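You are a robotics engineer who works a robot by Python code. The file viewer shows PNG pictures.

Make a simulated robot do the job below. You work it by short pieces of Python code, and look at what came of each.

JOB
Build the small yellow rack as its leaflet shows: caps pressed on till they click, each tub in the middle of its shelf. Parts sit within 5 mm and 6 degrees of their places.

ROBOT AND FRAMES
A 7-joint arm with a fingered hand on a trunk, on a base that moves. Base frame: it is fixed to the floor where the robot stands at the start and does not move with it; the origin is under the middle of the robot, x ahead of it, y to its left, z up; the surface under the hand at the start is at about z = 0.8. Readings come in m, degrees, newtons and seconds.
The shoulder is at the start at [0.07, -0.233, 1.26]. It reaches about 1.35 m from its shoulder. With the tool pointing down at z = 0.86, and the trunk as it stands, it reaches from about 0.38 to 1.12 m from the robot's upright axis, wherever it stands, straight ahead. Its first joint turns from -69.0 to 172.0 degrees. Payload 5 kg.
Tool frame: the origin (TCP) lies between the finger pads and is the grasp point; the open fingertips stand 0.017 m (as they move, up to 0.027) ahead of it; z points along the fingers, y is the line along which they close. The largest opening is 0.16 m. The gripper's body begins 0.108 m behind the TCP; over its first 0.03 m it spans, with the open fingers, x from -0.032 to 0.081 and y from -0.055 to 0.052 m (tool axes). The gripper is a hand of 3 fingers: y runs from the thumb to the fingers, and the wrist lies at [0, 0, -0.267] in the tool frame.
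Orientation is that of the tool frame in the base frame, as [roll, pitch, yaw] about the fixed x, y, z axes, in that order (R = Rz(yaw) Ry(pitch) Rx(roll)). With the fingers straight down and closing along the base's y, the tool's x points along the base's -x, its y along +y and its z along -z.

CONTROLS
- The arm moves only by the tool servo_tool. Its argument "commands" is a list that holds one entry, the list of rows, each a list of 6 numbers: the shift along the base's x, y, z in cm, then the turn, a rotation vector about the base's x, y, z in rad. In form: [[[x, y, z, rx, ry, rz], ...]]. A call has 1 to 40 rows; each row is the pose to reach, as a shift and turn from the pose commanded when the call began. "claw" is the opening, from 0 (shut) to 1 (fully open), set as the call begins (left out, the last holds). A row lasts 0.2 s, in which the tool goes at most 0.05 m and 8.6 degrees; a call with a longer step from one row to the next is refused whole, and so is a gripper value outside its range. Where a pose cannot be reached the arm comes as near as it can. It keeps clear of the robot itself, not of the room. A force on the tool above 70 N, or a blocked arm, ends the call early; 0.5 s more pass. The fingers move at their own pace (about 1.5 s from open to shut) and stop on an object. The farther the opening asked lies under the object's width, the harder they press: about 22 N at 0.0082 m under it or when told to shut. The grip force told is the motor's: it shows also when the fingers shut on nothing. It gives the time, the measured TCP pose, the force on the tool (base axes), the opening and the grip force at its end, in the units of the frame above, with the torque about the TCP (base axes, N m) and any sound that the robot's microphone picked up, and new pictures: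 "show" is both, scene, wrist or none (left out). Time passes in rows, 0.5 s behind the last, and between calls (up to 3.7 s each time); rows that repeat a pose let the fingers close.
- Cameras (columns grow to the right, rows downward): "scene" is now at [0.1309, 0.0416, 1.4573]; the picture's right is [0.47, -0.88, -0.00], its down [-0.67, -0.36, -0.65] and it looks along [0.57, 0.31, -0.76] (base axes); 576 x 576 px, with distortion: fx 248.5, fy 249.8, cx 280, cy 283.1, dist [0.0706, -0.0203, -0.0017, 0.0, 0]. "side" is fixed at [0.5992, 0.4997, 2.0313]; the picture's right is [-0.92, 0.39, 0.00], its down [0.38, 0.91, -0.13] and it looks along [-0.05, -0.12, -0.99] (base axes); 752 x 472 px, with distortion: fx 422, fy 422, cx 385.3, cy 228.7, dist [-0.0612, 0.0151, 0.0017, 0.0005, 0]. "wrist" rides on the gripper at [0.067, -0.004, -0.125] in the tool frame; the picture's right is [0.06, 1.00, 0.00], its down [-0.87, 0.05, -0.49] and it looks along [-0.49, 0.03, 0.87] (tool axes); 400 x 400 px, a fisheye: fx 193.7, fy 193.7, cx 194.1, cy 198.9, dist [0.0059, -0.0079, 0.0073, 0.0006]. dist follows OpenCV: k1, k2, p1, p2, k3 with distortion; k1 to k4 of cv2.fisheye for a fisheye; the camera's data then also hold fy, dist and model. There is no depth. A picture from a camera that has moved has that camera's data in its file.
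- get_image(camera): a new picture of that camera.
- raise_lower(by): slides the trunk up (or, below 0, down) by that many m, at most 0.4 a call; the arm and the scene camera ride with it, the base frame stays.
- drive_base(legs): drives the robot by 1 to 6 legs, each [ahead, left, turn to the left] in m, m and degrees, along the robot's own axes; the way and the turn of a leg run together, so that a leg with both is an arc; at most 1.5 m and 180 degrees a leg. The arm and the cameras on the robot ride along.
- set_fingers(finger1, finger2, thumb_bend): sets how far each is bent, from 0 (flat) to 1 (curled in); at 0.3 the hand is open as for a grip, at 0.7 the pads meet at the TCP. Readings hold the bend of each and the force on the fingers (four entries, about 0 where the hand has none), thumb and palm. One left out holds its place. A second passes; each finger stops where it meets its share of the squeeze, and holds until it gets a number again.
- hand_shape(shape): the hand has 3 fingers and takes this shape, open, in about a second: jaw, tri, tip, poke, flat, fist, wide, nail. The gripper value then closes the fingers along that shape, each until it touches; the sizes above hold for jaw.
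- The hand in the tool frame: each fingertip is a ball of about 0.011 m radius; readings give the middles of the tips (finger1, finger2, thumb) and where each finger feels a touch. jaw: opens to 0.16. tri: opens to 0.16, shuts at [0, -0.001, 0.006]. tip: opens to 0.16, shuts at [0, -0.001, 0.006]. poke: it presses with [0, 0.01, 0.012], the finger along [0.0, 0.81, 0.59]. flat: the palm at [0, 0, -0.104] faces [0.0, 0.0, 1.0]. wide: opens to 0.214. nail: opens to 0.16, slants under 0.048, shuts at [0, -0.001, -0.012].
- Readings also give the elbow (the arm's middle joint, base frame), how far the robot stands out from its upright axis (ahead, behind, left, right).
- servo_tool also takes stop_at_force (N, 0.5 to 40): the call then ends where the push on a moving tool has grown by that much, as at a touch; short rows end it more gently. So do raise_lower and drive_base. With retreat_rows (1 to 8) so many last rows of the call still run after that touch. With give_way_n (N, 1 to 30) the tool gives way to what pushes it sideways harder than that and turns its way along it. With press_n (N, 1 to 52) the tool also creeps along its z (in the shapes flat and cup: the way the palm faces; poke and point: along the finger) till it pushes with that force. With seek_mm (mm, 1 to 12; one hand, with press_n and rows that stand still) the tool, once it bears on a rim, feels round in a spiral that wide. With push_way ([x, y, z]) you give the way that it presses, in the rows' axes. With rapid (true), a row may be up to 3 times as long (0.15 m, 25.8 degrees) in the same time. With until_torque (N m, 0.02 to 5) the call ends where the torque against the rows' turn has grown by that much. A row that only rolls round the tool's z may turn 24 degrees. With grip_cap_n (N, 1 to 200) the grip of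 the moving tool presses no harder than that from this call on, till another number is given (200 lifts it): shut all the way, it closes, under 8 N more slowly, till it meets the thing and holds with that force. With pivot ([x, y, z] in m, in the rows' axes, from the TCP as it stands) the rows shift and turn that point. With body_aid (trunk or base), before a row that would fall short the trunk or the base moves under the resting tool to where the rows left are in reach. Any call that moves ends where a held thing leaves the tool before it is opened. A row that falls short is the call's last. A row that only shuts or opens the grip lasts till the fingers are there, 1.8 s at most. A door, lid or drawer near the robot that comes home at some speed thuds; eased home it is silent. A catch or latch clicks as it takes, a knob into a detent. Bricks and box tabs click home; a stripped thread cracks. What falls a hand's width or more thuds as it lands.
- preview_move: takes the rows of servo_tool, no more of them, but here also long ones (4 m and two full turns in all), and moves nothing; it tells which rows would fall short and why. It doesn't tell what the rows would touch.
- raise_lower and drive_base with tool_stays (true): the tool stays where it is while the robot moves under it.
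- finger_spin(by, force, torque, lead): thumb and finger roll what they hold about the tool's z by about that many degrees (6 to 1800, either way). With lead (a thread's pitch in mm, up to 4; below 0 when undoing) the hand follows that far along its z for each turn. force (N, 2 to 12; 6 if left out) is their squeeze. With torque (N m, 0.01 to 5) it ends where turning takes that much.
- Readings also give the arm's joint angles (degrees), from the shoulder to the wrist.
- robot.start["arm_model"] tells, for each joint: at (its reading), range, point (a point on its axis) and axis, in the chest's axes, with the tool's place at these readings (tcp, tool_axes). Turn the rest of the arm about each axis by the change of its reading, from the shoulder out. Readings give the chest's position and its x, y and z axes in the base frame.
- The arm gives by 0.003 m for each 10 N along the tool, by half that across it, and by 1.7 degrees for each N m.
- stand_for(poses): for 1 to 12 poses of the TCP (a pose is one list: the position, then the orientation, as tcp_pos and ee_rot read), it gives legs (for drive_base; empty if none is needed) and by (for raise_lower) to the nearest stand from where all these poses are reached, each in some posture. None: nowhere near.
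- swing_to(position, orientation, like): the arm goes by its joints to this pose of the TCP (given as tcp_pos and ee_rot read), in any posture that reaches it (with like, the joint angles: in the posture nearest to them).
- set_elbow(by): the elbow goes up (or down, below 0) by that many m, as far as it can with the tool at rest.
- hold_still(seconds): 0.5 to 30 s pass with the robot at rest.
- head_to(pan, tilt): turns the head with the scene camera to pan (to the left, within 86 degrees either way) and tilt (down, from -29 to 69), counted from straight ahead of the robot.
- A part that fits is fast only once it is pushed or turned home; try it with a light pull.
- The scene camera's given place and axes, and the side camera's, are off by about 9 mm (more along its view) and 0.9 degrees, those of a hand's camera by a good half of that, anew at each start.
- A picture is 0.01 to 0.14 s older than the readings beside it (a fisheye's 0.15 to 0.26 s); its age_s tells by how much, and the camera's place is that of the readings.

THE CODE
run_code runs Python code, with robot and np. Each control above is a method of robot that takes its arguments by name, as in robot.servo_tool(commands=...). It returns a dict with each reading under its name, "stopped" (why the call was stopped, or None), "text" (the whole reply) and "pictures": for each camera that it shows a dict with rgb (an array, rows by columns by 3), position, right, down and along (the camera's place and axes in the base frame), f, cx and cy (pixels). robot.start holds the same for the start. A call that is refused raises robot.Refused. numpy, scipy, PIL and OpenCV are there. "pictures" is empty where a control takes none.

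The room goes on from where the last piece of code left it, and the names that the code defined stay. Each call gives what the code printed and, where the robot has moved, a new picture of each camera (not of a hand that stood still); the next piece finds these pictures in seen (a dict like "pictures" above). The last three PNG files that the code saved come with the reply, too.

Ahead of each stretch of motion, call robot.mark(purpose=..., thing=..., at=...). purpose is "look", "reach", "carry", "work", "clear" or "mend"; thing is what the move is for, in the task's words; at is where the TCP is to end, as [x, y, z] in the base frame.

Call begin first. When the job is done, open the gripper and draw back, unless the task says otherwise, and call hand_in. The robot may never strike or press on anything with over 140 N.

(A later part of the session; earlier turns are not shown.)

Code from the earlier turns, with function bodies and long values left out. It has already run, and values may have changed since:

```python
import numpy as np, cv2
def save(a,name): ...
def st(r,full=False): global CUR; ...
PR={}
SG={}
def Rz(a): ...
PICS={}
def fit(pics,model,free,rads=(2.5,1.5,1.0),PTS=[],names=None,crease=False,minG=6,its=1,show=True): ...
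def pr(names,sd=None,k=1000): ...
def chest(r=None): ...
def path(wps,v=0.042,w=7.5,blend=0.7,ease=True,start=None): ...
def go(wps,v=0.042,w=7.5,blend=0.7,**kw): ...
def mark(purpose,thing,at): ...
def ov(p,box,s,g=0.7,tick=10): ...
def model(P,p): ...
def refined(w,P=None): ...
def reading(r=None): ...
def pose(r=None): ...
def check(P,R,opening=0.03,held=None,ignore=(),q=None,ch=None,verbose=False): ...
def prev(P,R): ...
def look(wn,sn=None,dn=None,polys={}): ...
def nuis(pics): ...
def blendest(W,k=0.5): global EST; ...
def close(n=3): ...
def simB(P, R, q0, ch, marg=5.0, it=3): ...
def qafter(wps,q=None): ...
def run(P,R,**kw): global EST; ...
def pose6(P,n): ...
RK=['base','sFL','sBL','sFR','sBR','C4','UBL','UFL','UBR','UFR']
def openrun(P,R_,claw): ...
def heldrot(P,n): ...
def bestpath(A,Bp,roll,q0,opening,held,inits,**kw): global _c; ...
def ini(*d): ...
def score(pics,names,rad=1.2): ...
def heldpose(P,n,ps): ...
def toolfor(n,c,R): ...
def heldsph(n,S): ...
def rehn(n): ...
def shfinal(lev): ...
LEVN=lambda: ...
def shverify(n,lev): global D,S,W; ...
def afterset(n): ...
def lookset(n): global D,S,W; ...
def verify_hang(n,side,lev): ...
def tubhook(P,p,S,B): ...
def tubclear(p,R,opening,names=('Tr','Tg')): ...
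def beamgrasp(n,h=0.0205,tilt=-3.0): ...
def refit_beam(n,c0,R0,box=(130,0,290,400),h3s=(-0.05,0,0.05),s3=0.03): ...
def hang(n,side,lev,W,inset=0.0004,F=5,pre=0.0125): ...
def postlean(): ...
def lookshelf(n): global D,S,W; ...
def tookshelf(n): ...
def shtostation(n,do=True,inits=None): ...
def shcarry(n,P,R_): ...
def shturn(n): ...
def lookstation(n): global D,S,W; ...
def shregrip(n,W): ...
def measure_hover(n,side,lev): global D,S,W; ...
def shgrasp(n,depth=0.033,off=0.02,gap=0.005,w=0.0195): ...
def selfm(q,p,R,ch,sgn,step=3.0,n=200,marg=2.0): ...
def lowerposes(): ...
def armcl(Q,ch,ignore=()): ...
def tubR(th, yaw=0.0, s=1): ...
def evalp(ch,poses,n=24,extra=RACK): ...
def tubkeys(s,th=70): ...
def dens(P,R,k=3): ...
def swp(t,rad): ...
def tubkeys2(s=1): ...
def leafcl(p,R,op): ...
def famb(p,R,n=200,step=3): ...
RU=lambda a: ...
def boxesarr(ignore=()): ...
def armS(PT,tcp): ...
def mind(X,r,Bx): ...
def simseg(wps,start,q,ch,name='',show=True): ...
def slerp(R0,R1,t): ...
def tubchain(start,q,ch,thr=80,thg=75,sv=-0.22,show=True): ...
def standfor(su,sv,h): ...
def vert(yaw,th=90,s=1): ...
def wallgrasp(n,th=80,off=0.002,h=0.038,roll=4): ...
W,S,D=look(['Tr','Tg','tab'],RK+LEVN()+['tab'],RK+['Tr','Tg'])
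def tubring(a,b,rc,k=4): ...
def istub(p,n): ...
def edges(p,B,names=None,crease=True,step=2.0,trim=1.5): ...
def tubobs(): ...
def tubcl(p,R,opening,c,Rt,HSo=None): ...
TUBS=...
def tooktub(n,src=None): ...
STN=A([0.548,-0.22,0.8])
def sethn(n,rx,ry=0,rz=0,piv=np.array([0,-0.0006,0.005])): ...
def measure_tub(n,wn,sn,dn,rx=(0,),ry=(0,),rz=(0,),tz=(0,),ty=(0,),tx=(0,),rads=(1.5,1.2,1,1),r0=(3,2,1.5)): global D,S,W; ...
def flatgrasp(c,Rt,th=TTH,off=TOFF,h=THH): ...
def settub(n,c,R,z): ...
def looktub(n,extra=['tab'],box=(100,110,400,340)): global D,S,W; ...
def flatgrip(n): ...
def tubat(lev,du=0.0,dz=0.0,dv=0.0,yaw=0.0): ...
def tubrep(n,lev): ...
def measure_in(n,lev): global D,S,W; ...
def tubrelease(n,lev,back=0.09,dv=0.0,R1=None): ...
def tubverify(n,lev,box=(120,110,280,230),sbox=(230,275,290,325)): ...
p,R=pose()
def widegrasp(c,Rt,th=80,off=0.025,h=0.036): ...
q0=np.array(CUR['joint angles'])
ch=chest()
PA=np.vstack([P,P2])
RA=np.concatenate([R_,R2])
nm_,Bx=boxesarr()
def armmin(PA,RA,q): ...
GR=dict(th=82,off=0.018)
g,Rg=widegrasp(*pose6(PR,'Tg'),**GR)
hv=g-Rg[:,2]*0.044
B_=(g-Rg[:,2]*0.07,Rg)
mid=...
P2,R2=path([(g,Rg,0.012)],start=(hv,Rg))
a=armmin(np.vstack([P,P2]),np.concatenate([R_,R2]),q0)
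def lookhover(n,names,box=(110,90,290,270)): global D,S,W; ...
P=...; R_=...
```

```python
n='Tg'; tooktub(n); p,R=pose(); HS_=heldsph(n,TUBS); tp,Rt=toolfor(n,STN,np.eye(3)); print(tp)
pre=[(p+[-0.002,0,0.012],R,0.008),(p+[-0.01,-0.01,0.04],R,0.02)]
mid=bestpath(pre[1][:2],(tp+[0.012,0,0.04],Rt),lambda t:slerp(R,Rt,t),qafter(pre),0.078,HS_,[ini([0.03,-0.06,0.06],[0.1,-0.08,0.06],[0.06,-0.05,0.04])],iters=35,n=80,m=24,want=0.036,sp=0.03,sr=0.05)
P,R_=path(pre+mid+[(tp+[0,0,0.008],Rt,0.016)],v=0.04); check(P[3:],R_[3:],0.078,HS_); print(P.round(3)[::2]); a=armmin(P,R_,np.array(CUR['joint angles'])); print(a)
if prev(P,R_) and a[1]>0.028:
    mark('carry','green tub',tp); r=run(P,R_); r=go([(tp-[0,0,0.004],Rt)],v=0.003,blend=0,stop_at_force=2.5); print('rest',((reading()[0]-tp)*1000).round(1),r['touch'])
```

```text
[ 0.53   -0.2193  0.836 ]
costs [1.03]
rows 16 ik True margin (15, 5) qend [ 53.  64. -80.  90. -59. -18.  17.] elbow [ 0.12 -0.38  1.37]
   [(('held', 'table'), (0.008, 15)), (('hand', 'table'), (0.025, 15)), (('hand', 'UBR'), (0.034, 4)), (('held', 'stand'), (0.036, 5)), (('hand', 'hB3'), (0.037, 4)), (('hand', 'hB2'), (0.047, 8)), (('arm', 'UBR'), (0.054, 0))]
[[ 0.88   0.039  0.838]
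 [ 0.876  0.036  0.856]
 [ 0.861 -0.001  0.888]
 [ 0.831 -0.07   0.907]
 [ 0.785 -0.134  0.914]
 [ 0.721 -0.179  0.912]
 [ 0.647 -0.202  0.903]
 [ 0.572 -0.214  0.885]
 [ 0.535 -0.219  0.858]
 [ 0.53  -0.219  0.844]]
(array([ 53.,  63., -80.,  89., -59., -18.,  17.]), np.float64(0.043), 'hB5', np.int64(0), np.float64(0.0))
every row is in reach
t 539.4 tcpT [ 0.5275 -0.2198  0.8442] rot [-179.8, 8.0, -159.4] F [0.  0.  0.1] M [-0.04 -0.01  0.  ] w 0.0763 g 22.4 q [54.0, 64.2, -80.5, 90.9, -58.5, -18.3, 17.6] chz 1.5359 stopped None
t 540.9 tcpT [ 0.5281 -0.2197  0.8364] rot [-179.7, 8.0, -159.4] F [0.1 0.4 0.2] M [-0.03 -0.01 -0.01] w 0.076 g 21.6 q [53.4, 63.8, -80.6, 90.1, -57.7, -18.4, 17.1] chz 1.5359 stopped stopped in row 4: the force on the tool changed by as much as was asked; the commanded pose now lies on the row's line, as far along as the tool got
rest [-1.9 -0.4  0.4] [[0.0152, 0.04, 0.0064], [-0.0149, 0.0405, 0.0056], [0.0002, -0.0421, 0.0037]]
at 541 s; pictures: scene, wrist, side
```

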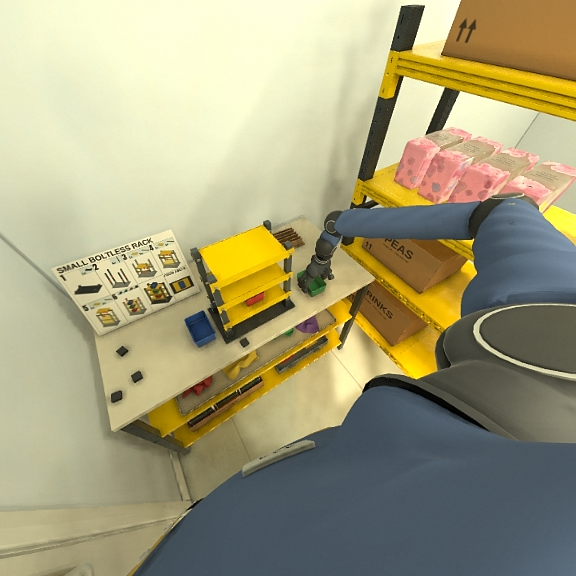

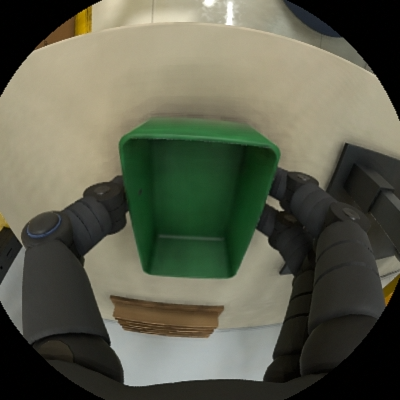

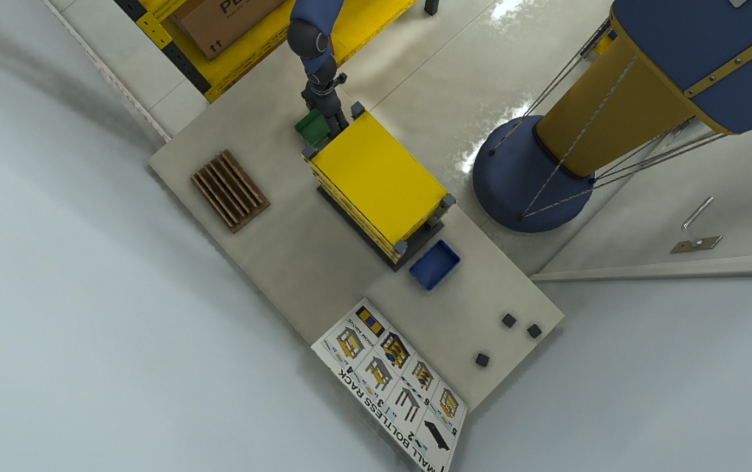

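```python
measure_tub('Tg',RK+LEVN()+['tab','stand'],RK+LEVN()+['tab'],RK,tx=(-0.0015,0,0.0015),tz=(-0.0015,0,0.0015),r0=(3,2,1.5)); save(ov(W,(100,100,400,350),3.5,0.7),'a.png')
blendest(W,0.8); c,Rs=heldpose(PR,n,refined(W)); c[2]=0.8; Rs=Rz(np.arctan2(Rs[1,0],Rs[0,0])); g,Rg=flatgrasp(c,Rs); p,R=pose(); print(g); CG=c.copy()
P,R_=path([((p+g)/2+[0,0,0.004],slerp(R,Rg,0.5)),(g+[0,0.0007,0.002],Rg)],w=8); print([tubcl(a,b,0.102,c,Rs) for a,b in zip(P,R_)]); check(P,R_,0.102)
if prev(P,R_): mark('reach','green tub',g); r=openrun(P,R_,0.65); settub(n,c,Rs,0.8); print(r['finger forces'])
```

```text
[(80, 0.0, 0.0, 0.0, 0.0015, 0.0, -0.0015), (77, 0.0, 0.0, 0.0, 0.0, 0.0, 0.0), (76, 0.0, 0.0, 0.0, -0.0015, 0.0, 0.0), (61, 0.0, 0.0, 0.0, 0.0, 0.0, -0.0015)]
W97_0=-0.7±0.5  W97_1=-0.9±0.4  W97_2=1.2±0.3  W97_3=-1.7±1.0  W97_4=-0.4±1.2  W97_5=-2.0±1.1  S97_0=-0.0±0.4  S97_1=-0.0±0.4  S97_2=-0.2±0.4  S97_3=0.1±0.4  S97_4=0.2±0.4  S97_5=-0.5±0.6  Tgh0=1.3±0.1  Tgh1=0.7±0.1  Tgh2=-1.3±0.3  Tgh3=-0.7±4.9  Tgh4=-1.8±4.0  Tgh5=-0.1±2.6
tool [ 0.5292 -0.2216  0.8341] rd [ 0.5281 -0.2197  0.8364] est [ 0.5281 -0.2197  0.8364]
tub [ 0.5459 -0.2218  0.7994] rot deg [-0.08 -0.43 -0.23] in hand [-0.  -0.1 -0. ]
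[ 0.4989 -0.2216  0.832 ]
[0.0107, 0.0105, 0.0103, 0.01, 0.0098, 0.0097, 0.0097, 0.0097, 0.0098, 0.0098, 0.0098]
rows 11 ik True margin (28, 5) qend [ 23.  67. -89.  94.  51. -15. -22.] elbow [-0.01 -0.39  1.3 ]
   [(('hand', 'table'), (0.007, 10))]
every row is in reach
t 544.6 tcpT [ 0.4977 -0.2197  0.8355] rot [-179.7, 71.7, -159.0] F [-0.3  0.7  0.7] M [-0.    0.04  0.03] w 0.1018 g 0.1 q [22.3, 67.3, -88.5, 94.5, 50.4, -15.5, -22.1] chz 1.5348 stopped None
[0.1, 0.0, 0.0, 0.0, 0.1, 0.1]
at 545 s; pictures: scene, wrist, side, a.png
```

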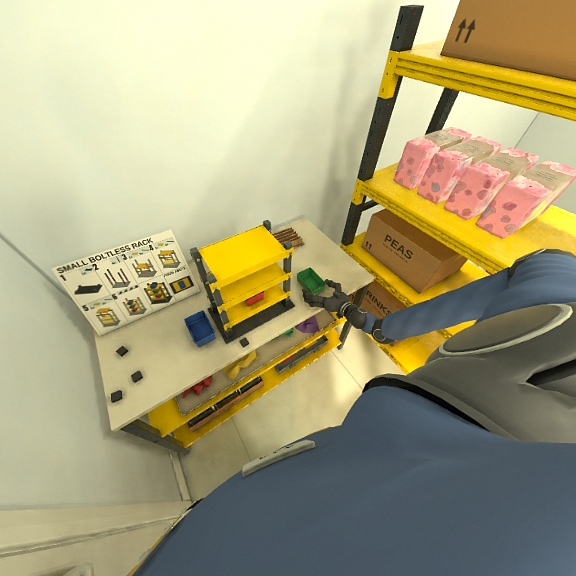

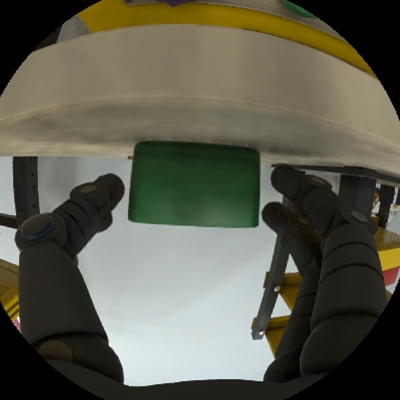

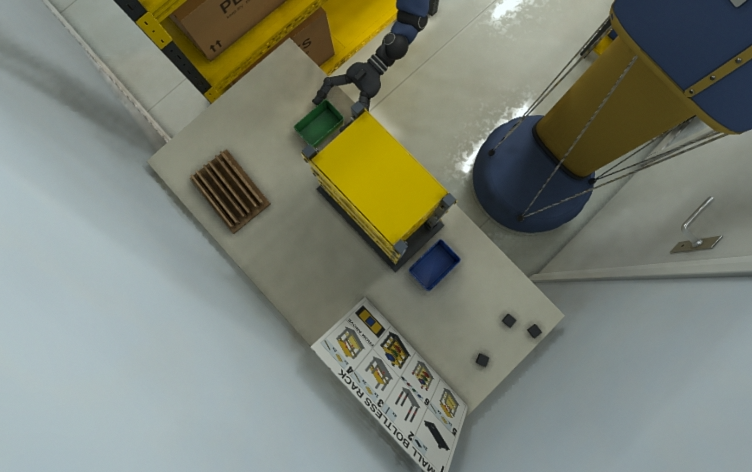

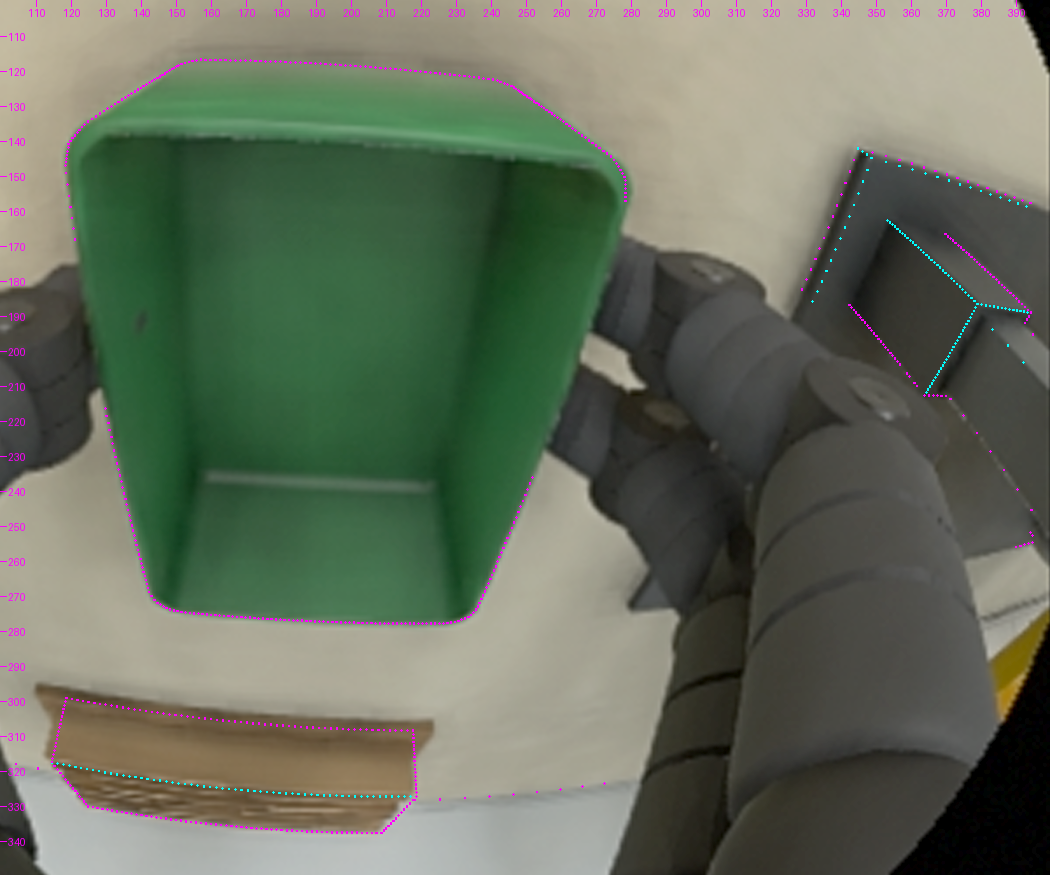

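```python
looktub('Tg'); save(ov(D,(280,85,360,165),8,0.8),'b.png')
if abs(PR['Tgsx0']-CG[0])<0.004: flatgrip('Tg')
```

```text
W98_0=-1.9±0.4  W98_1=1.2±0.2  W98_2=2.2±0.4  W98_3=1.1±1.2  W98_4=-0.8±1.0  W98_5=4.0±0.8  S98_0=-0.0±0.4  S98_1=-0.0±0.4  S98_2=-0.3±0.4  S98_3=0.1±0.4  S98_4=0.5±0.4  S98_5=-0.2±0.6  Tgsx0=544.0±0.4  Tgsx1=-220.5±0.4  Tgsx5=11.8±5.9
tool [ 0.4999 -0.2203  0.8357] rd [ 0.4977 -0.2197  0.8355] est [ 0.4989 -0.2209  0.834 ] [0.17 0.32 0.01]
[ 0.497  -0.2202  0.832 ]
t 545.8 tcpT [ 0.4953 -0.2185  0.8309] rot [-179.0, 72.3, -158.1] F [ 0.1 -0.1  0.4] M [0.   0.   0.01] w 0.095 g 0.0 q [21.9, 67.0, -88.6, 93.8, 51.2, -14.7, -22.4] chz 1.5347 stopped None
t 547.1 tcpT [ 0.4953 -0.2183  0.8305] rot [-179.1, 72.1, -158.1] F [-0.2  0.6 -0.1] M [-0.01 -0.03 -0.01] w 0.0766 g 21.3 q [21.9, 66.9, -88.6, 93.8, 51.2, -14.7, -22.4] chz 1.5347 stopped None
   mean force [0.22, 0.05, 0.05]
  touch [[0.0151, 0.0399, 0.0059], [-0.0162, 0.0406, 0.0059], [-0.0014, -0.0422, 0.0063]] [7.7, 7.9, 0.0, 0.0, 15.7, 0.0]
[[0.0139, 0.048, 0.0055], [-0.0148, 0.0488, 0.0062], [-0.0002, -0.0513, 0.004]] [-0.4, 0.5, -0.1]
at 547 s; pictures: scene, wrist, side, a.png, b.png
```

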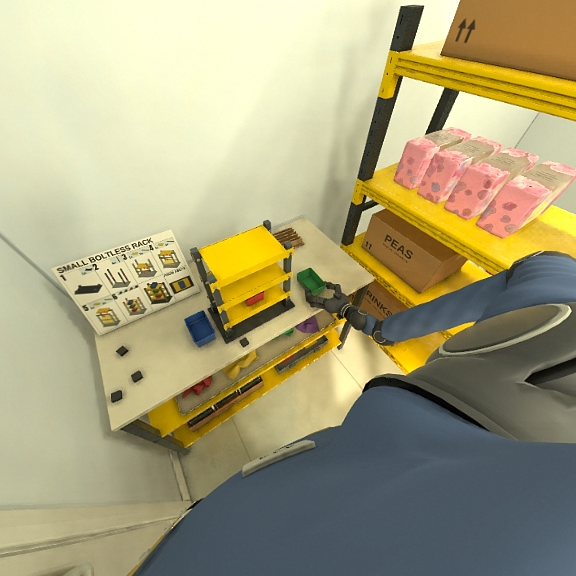

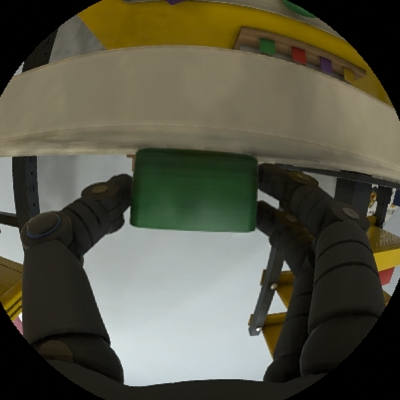

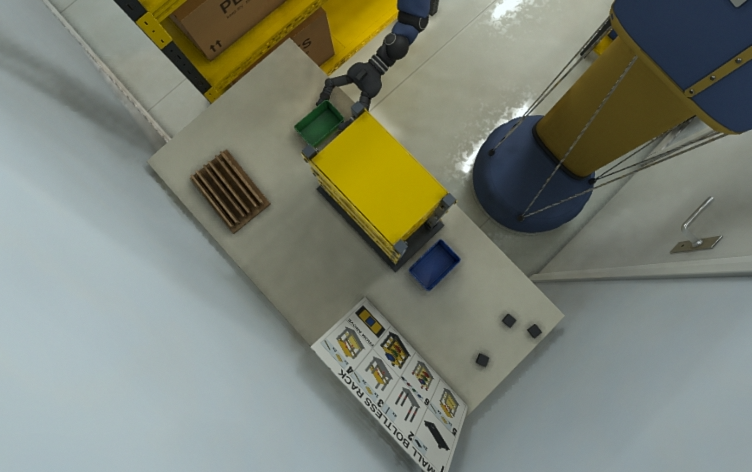

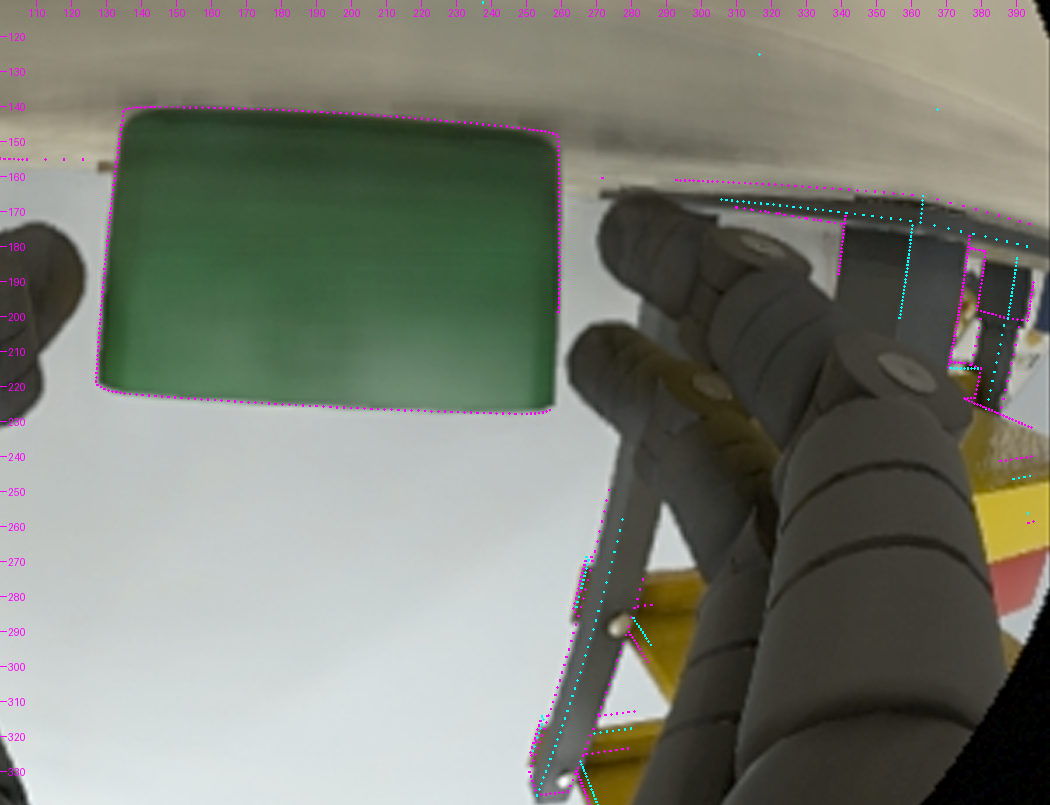

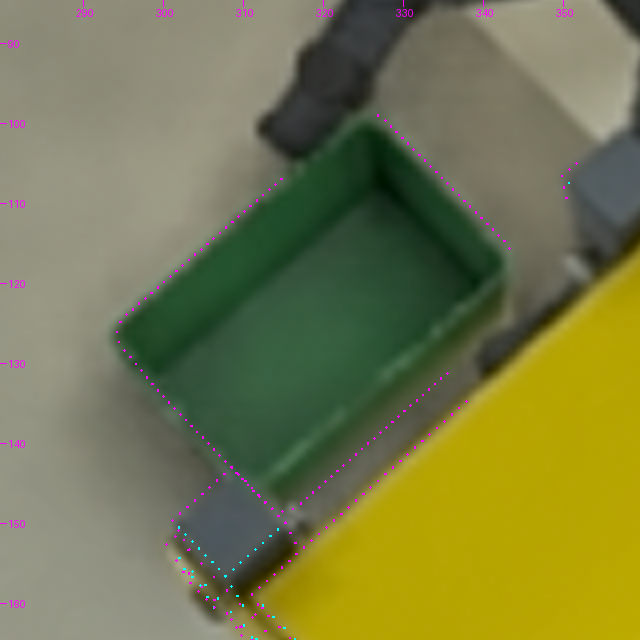

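```python
n='Tg'; PR['Tgsx0']=0.5452; tooktub(n,n+'s'); p,R=pose(); HS_=heldsph(n,TUBS); q0=np.array(CUR['joint angles']); PL={}
for yaw in (0,0.15,0.28):
    tp,Rt=toolfor(n,*tubat(1,-0.166-0.02*yaw,0.012,-0.06*yaw,yaw)); print('yaw',yaw,tp)
    pre=[(p+[-0.002,0,0.012],R,0.008)]
    mid=bestpath(pre[0][:2],(tp,Rt),lambda t:slerp(R,Rt,t),qafter(pre),0.078,HS_,[ini([-0.06,-0.06,0.05],[-0.11,-0.06,0.04],[-0.06,-0.03,0.02])],iters=25,n=70,m=20,want=0.025,sp=0.03,sr=0.1,jm=8)
    P,R_=path(pre+mid,v=0.038); check(P[2:],R_[2:],0.078,HS_)
    e,Re=toolfor(n,*tubat(1,0,0.006)); m,Rm=toolfor(n,*tubat(1,-0.06,0.009)); P2,R2=path([(m,Rm,0.028),(e,Re,0.016)],start=(tp,Rt)); check(P2,R2,0.078,HS_,q=qafter(pre+mid)); prev(np.vstack([P,P2]),np.concatenate([R_,R2])); PL[yaw]=(P,R_)
```

```text
yaw 0 [0.3677 0.0795 1.0752]
costs [1.86]
rows 14 ik False margin (3, 4) qend [ 14.  58. -88. 141.  81. -33. -81.] elbow [-0.03 -0.35  1.21]
   [(('held', 'table'), (0.018, 0)), (('held', 'hB6'), (0.022, 11)), (('hand', 'table'), (0.023, 0)), (('held', 'UFR'), (0.023, 5)), (('held', 'hB1'), (0.026, 5)), (('held', 'sSh2'), (0.028, 12)), (('held', 'hB4'), (0.036, 13))]
rows 10 ik True margin (3, 4) qend [ 28.  56. -82. 128.  60. -47. -61.] elbow [ 0.06 -0.34  1.23]
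   [(('held', 'hB6'), (0.006, 7)), (('held', 'sSh2'), (0.006, 9)), (('hand', 'hB4'), (0.01, 9)), (('hand', 'sSh2'), (0.011, 9)), (('hand', 'hB6'), (0.012, 6)), (('held', 'hB3'), (0.012, 9)), (('held', 'hB4'), (0.031, 1))]
every row is in reach
yaw 0.15 [0.3653 0.0632 1.0752]
costs [1.42]
rows 13 ik True margin (4, 4) qend [ 18.  68. -91. 140.  66. -29. -66.] elbow [-0.04 -0.4   1.3 ]
   [(('held', 'table'), (0.022, 0)), (('held', 'hB6'), (0.022, 11)), (('held', 'UFR'), (0.024, 5)), (('hand', 'table'), (0.027, 0)), (('held', 'sSh2'), (0.027, 11)), (('held', 'hB1'), (0.031, 4)), (('held', 'hB4'), (0.035, 12))]
rows 10 ik True margin (4, 4) qend [  48.   56. -106.  128.   71.  -50.  -58.] elbow [ 0.14 -0.34  1.29]
   [(('held', 'hB6'), (0.006, 7)), (('held', 'sSh2'), (0.006, 9)), (('hand', 'hB4'), (0.01, 9)), (('hand', 'sSh2'), (0.011, 9)), (('hand', 'hB6'), (0.012, 6)), (('held', 'hB3'), (0.012, 9)), (('held', 'hB4'), (0.031, 1))]
every row is in reach
yaw 0.28 [0.3641 0.0493 1.0752]
costs [0.96]
rows 13 ik True margin (5, 4) qend [ 21.  76. -91. 139.  54. -23. -55.] elbow [-0.05 -0.43  1.37]
   [(('held', 'table'), (0.02, 0)), (('held', 'hB6'), (0.023, 11)), (('held', 'UFR'), (0.024, 5)), (('hand', 'table'), (0.025, 0)), (('held', 'sSh2'), (0.028, 11)), (('held', 'hB1'), (0.03, 4)), (('held', 'hB4'), (0.035, 12))]
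rows 10 ik True margin (5, 4) qend [ 29.  56. -82. 128.  60. -47. -60.] elbow [ 0.06 -0.34  1.23]
   [(('held', 'hB6'), (0.006, 7)), (('held', 'sSh2'), (0.006, 9)), (('hand', 'hB4'), (0.01, 9)), (('hand', 'sSh2'), (0.011, 9)), (('hand', 'hB6'), (0.012, 6)), (('held', 'hB3'), (0.012, 9)), (('held', 'hB4'), (0.03, 1))]
every row is in reach
at 547 s; pictures: scene, wrist, side
```

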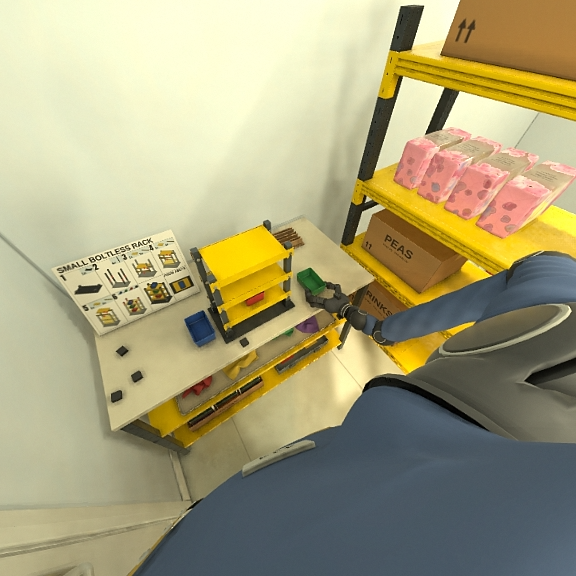

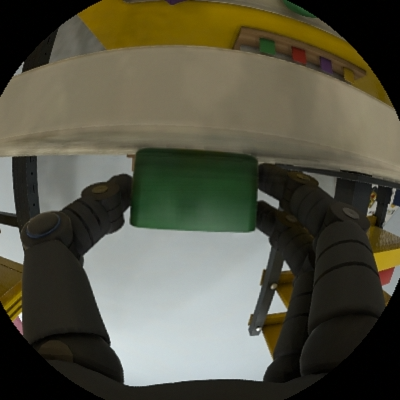

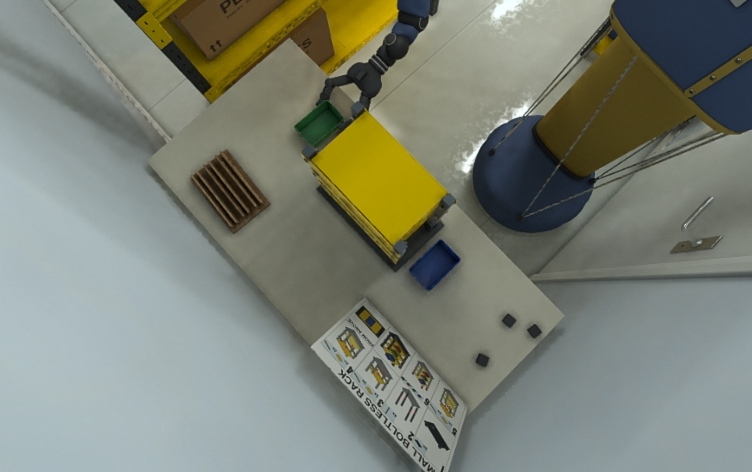

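```python
P,R_=PL[0.28]; print(P.round(3)[::2]); mark('carry','green tub',e-[0,0,0.006]); r=run(P,R_); print(r['touch'],r['finger forces'])
```

```text
[[ 0.497 -0.22   0.833]
 [ 0.483 -0.213  0.853]
 [ 0.433 -0.184  0.893]
 [ 0.382 -0.15   0.933]
 [ 0.352 -0.099  0.974]
 [ 0.348 -0.039  1.017]
 [ 0.357  0.021  1.057]
 [ 0.364  0.049  1.075]]
t 550.5 tcpT [0.3627 0.0511 1.0744] rot [-179.2, 72.1, -141.7] F [ 0.5 -0.6 -0.1] M [ 0.    0.03 -0.02] w 0.076 g 22.0 q [20.6, 76.0, -91.5, 138.9, 54.4, -22.5, -55.8] chz 1.5339 stopped None
[[0.0146, 0.0402, 0.0063], [-0.0163, 0.0418, 0.0065], [-0.0016, -0.0419, 0.0055]] [10.6, 10.9, 0.0, 0.1, 21.4, 0.0]
at 551 s; pictures: scene, wrist, side
```

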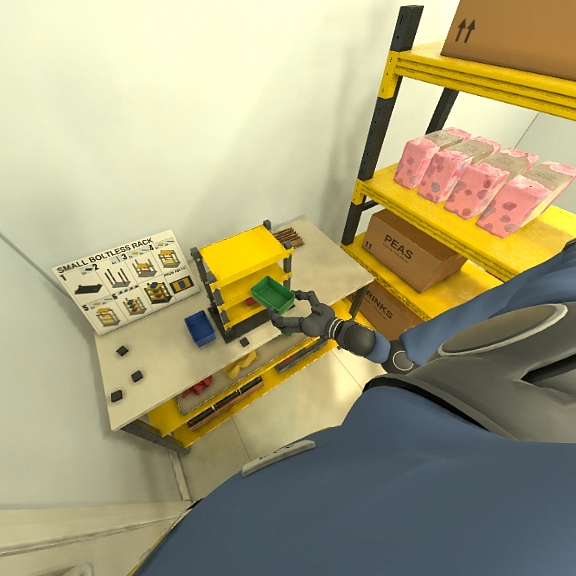

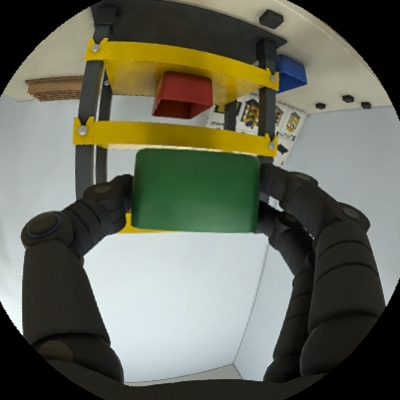

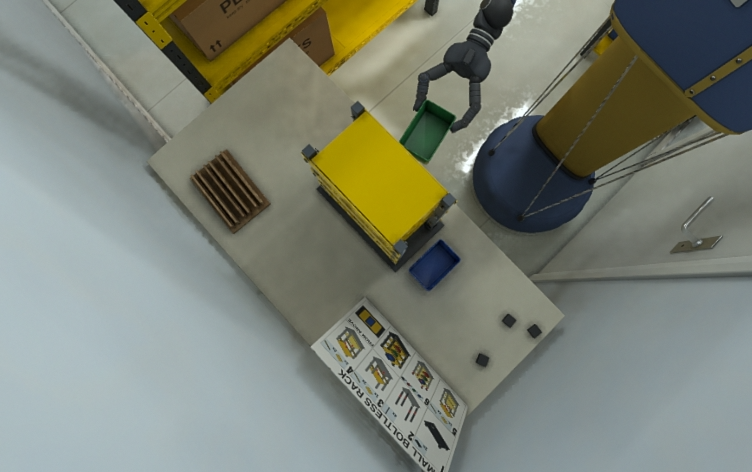

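```python
nm=RK+LEVN(); measure_tub('Tg',nm+['Tb'],nm+['tab','Tb'],nm,rx=(0,),ry=(-2,0,2),rz=(0,),tz=(-0.002,0,0.002),ty=(-0.001,0.001),r0=(3,2,1.5,1),rads=(2,1.5,1.2,1,1)); tubrep('Tg',1)
SG['Trsx0']=(0.5819,0.005); SG['Trsx1']=(0.0807,0.005); PR['Trsx0']=0.5819; fr=['Trsx0','Trsx1','Trsx5']; sd=fit([W],model,fr,(2,1.5,1,1),names=['Tr'],show=False,minG=8); pr(fr,sd)
save(ov(W,(60,30,300,250),4.5,0.7),'a.png'); save(ov(S,(240,265,310,325),11,0.8),'b.png'); save(ov(D,(390,90,470,175),9,0.8),'c.png')
```

```text
[(130, 0.0, 0.0, 0.0, 0.0, 0.001, -0.002), (119, 0.0, 0.0, 0.0, 0.0, -0.001, -0.002), (102, 0.0, 2.0, 0.0, 0.0, 0.001, 0.0), (101, 0.0, 2.0, 0.0, 0.0, -0.001, 0.0)]
W99_0=-0.6±0.4  W99_1=-1.2±0.3  W99_2=0.0±0.2  W99_3=1.0±1.0  W99_4=-2.2±0.9  W99_5=1.1±0.7  S99_0=0.0±0.4  S99_1=0.0±0.4  S99_2=-0.3±0.4  S99_3=0.2±0.4  S99_4=0.3±0.4  S99_5=-0.4±0.6  Tgh0=-0.2±0.2  Tgh1=0.7±0.2  Tgh2=-1.5±0.2  Tgh3=13.0±4.2  Tgh4=-4.0±10.8  Tgh5=2.7±2.8
tool [0.3639 0.0501 1.0737] rd [0.3627 0.0511 1.0744] est [0.3641 0.0493 1.0752]
tub [0.4091 0.0629 1.0426] rot deg [-0.14 -0.33 15.88] in hand [ 0.7 -0.2  0.2]
tub-target mm [-172.9  -16.2   11.4] rot [-0.14 -0.33 15.35]
Trsx0=583.5±1.2  Trsx1=82.0±0.4  Trsx5=-19.8±7.5
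at 551 s; pictures: a.png, b.png, c.png
```

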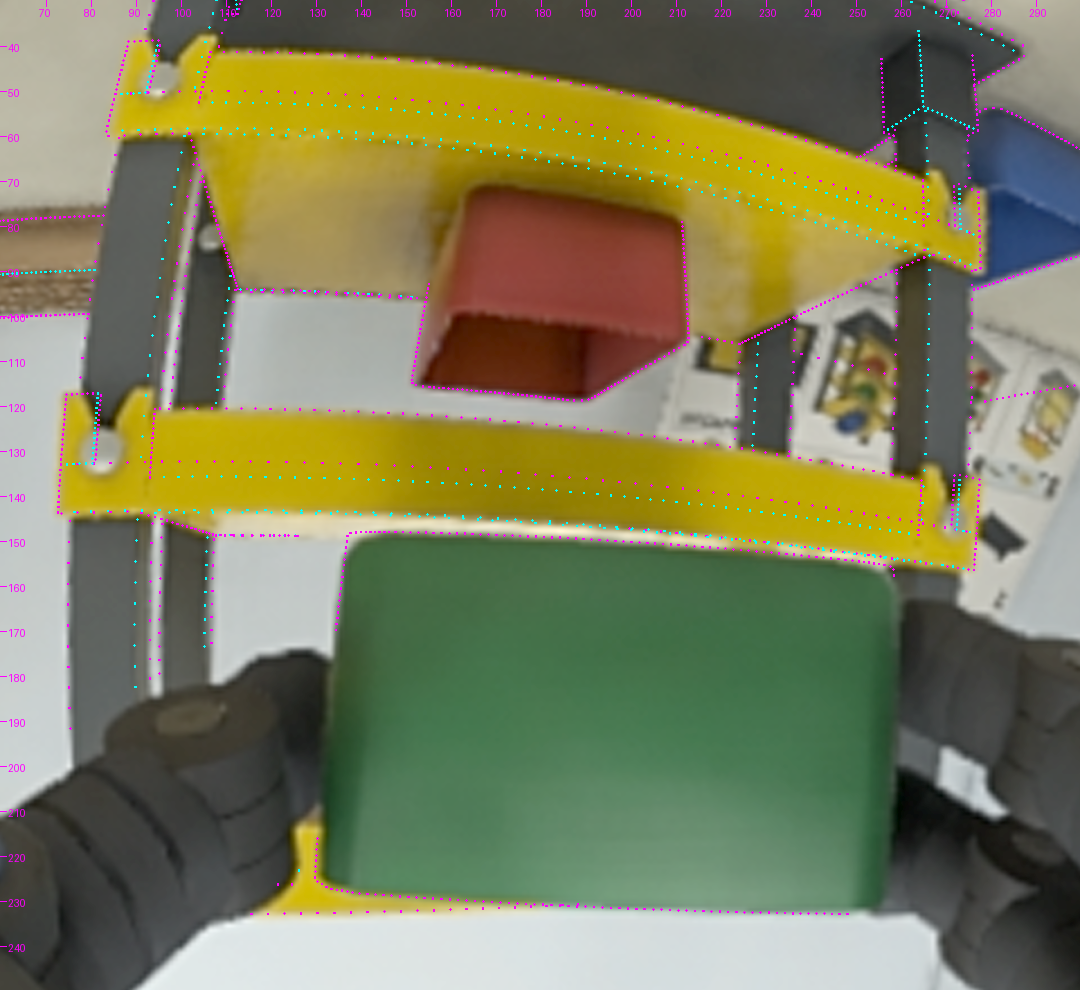

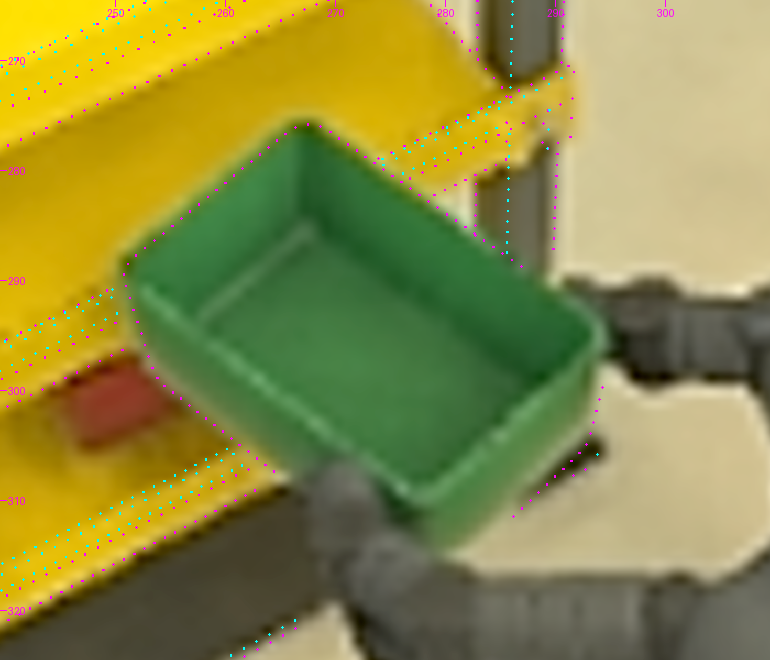

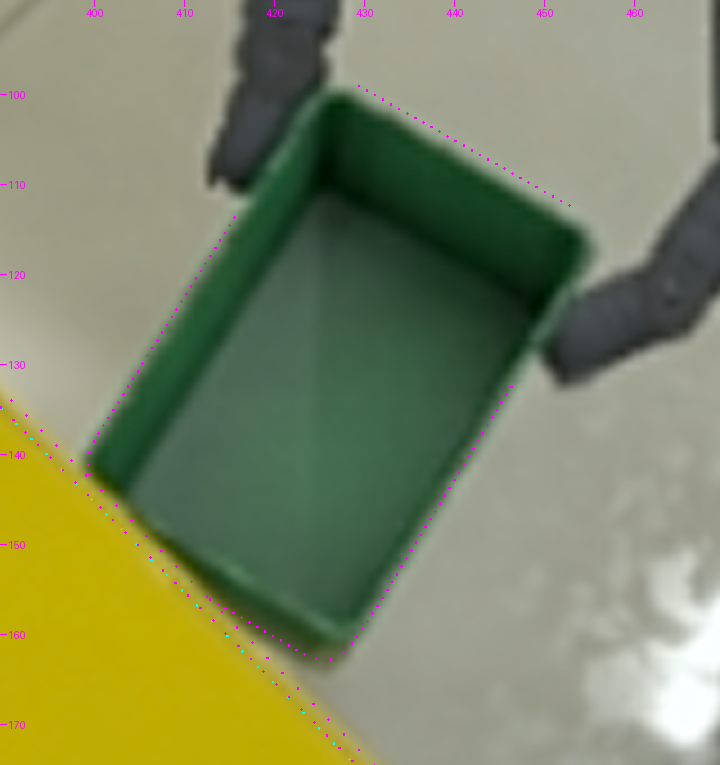

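```python
SG['Tgh2']=(0,0.004); sd=fit([S,D],model,['Tgh2'],(2,1.5,1),names=['H'],show=False,minG=8); pr(['Tgh2'],sd)
ax=heldrot(PR,n)[:,0]; dlt=(PR['Tgh2']+0.0015)*0.8/ax[2]; PR['Tgh2']=-0.0015
for i in range(3): PR[f'Tgh{i}']+=ax[i]*dlt
print(dlt); tubrep('Tg',1); blendest(W,0.9); rehn(n); HS_=heldsph(n,TUBS); e,Re=toolfor(n,*tubat(1,0,0.0065)); m,Rm=toolfor(n,*tubat(1,-0.06,0.0095))
P,R_=path([(m,Rm,0.028),(e,Re,0.016)]); check(P,R_,0.078,HS_)
if prev(P,R_) and abs(dlt)<0.004: mark('carry','green tub',e-[0,0,0.006]); r=run(P,R_); print(r['touch'],r['finger forces'])
```

```text
Tgh2=1.4±0.3
0.0024492533157788486
tub-target mm [-170.6  -15.6   11.4] rot [-0.14 -0.33 15.35]
rows 10 ik True margin (6, 4) qend [ 30.  57. -83. 128.  58. -47. -58.] elbow [ 0.06 -0.35  1.24]
   [(('held', 'sSh2'), (0.006, 8)), (('held', 'hB6'), (0.007, 7)), (('hand', 'sSh2'), (0.011, 9)), (('hand', 'hB4'), (0.011, 9)), (('hand', 'hB6'), (0.012, 7)), (('held', 'hB3'), (0.012, 9)), (('held', 'hB4'), (0.03, 1))]
every row is in reach
t 553.0 tcpT [0.5313 0.081  1.069 ] rot [179.7, 71.8, -158.3] F [ 0.4  0.5 -0.5] M [ 0.01 -0.03 -0.01] w 0.076 g 21.8 q [28.9, 57.2, -82.4, 128.7, 59.1, -46.5, -59.4] chz 1.5342 stopped None
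[[0.0157, 0.0399, 0.0064], [-0.0165, 0.0404, 0.006], [-0.0009, -0.0419, 0.0048]] [10.7, 10.8, 0.0, 0.0, 21.5, 0.1]
at 553 s; pictures: scene, wrist, side
```

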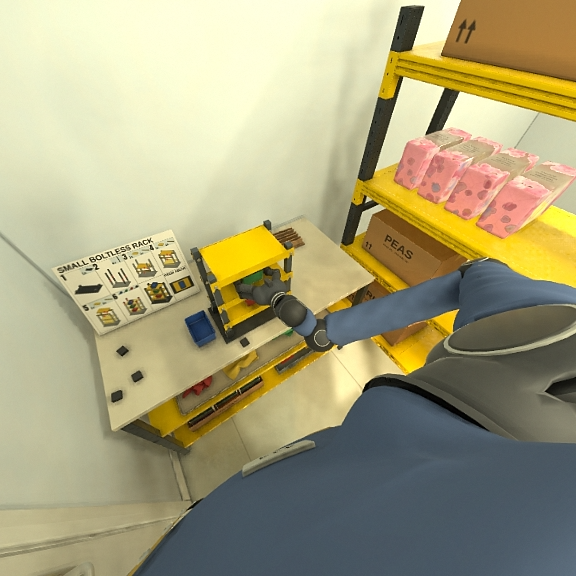

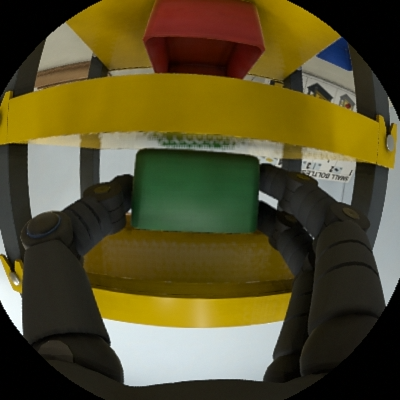

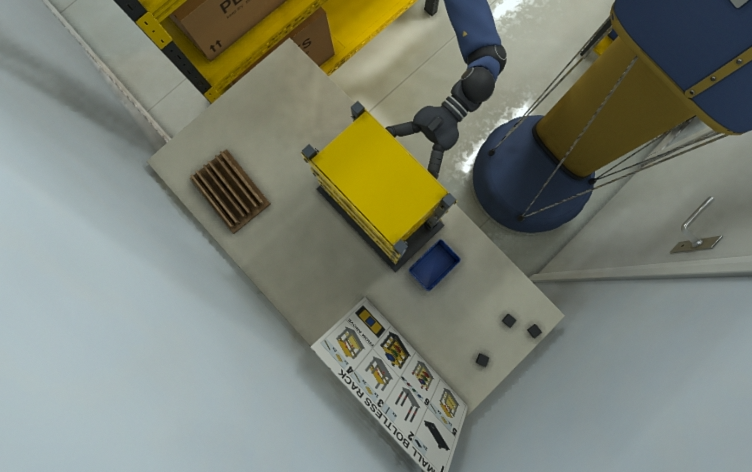

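```python
measure_in('Tg',1); fr=['Trsx0','Trsx1','Trsx5']; sd=fit([W,PICS['W99']],model,fr,(2,1.5,1,1),names=['Tr'],show=False,minG=8); pr(fr,sd); save(ov(W,(0,0,400,340),2.8,0.7),'a.png')
```

```text
W100_0=-0.4±0.5  W100_1=0.5±0.1  W100_2=0.7±0.1  W100_3=1.1±0.9  W100_4=-2.3±1.4  W100_5=-0.0±1.1  S100_0=-0.1±0.4  S100_1=-0.0±0.4  S100_2=-0.1±0.4  S100_3=0.2±0.4  S100_4=0.3±0.4  S100_5=-0.6±0.6  Tgh0=0.6±0.2  Tgh1=-0.3±0.2  Tgh2=-2.0±0.2  Tgh3=1.6±6.8  Tgh4=-1.4±7.8  Tgh5=0.6±3.5
tool [0.5329 0.0818 1.0694] rd [0.5313 0.081  1.069 ] est [0.5327 0.0802 1.0691]
tub-target mm [-1.8  1.1  7. ] rot [ 0.09 -0.08 -0.16]
Trsx0=582.6±0.4  Trsx1=81.6±0.2  Trsx5=-13.5±4.5
at 553 s; pictures: a.png
```

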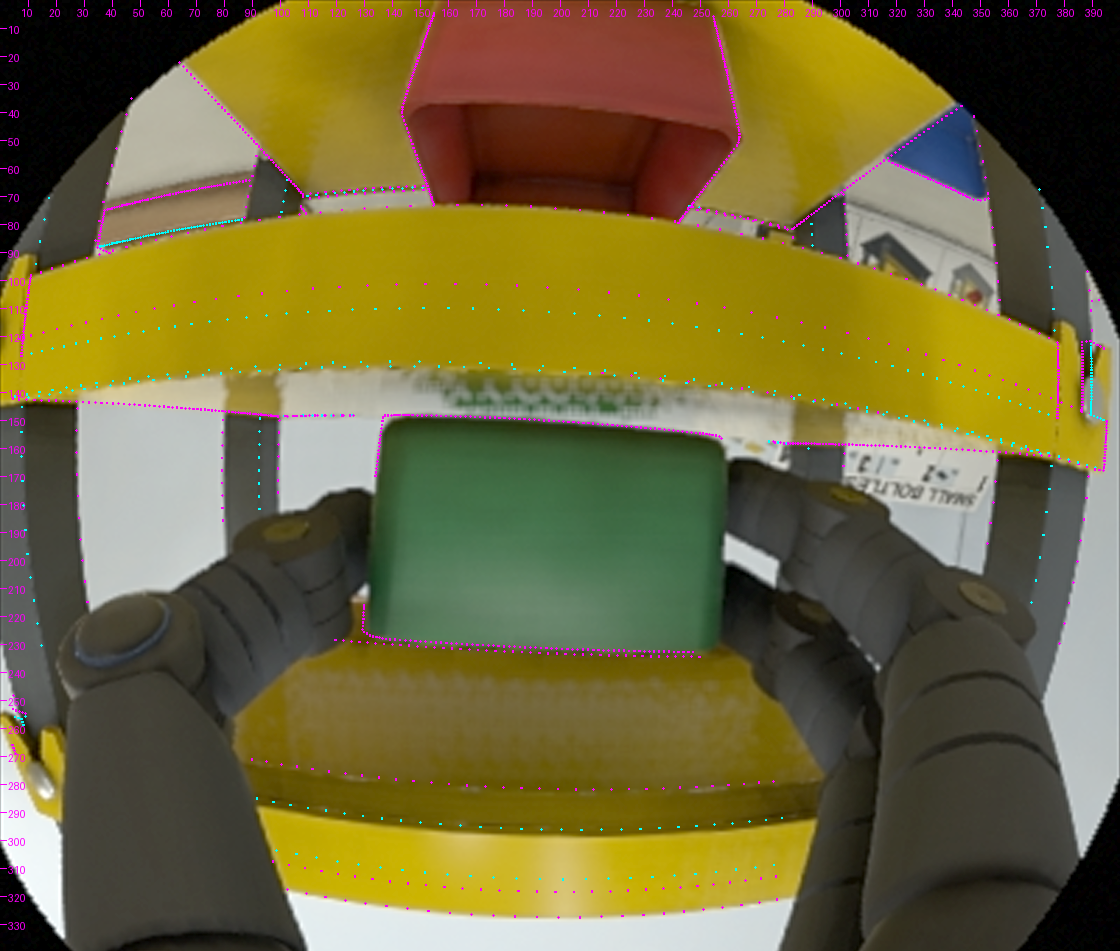

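```python
p,R=pose(); r=go([(p+[0.0004,-0.0007,-0.009],R)],v=0.003,blend=0,stop_at_force=3); print(((reading()[0]-p)*1000).round(1),r['touch'],r['finger forces'])
```

```text
t 554.4 tcpT [0.5324 0.0795 1.0633] rot [-180.0, 71.9, -157.9] F [0.4 0.3 0.1] M [-0.06 -0.04  0.03] w 0.076 g 22.0 q [28.5, 57.2, -82.5, 128.1, 58.9, -45.8, -59.1] chz 1.5342 stopped stopped in row 4: the force on the tool changed by as much as was asked; the commanded pose now lies on the row's line, as far along as the tool got
[-0.2 -0.7 -5.8] [[0.0159, 0.04, 0.0058], [-0.0167, 0.0404, 0.0065], [-0.001, -0.0418, 0.0047]] [10.8, 10.9, 0.0, 0.1, 21.4, 0.0]
at 554 s; pictures: scene, wrist, side
```

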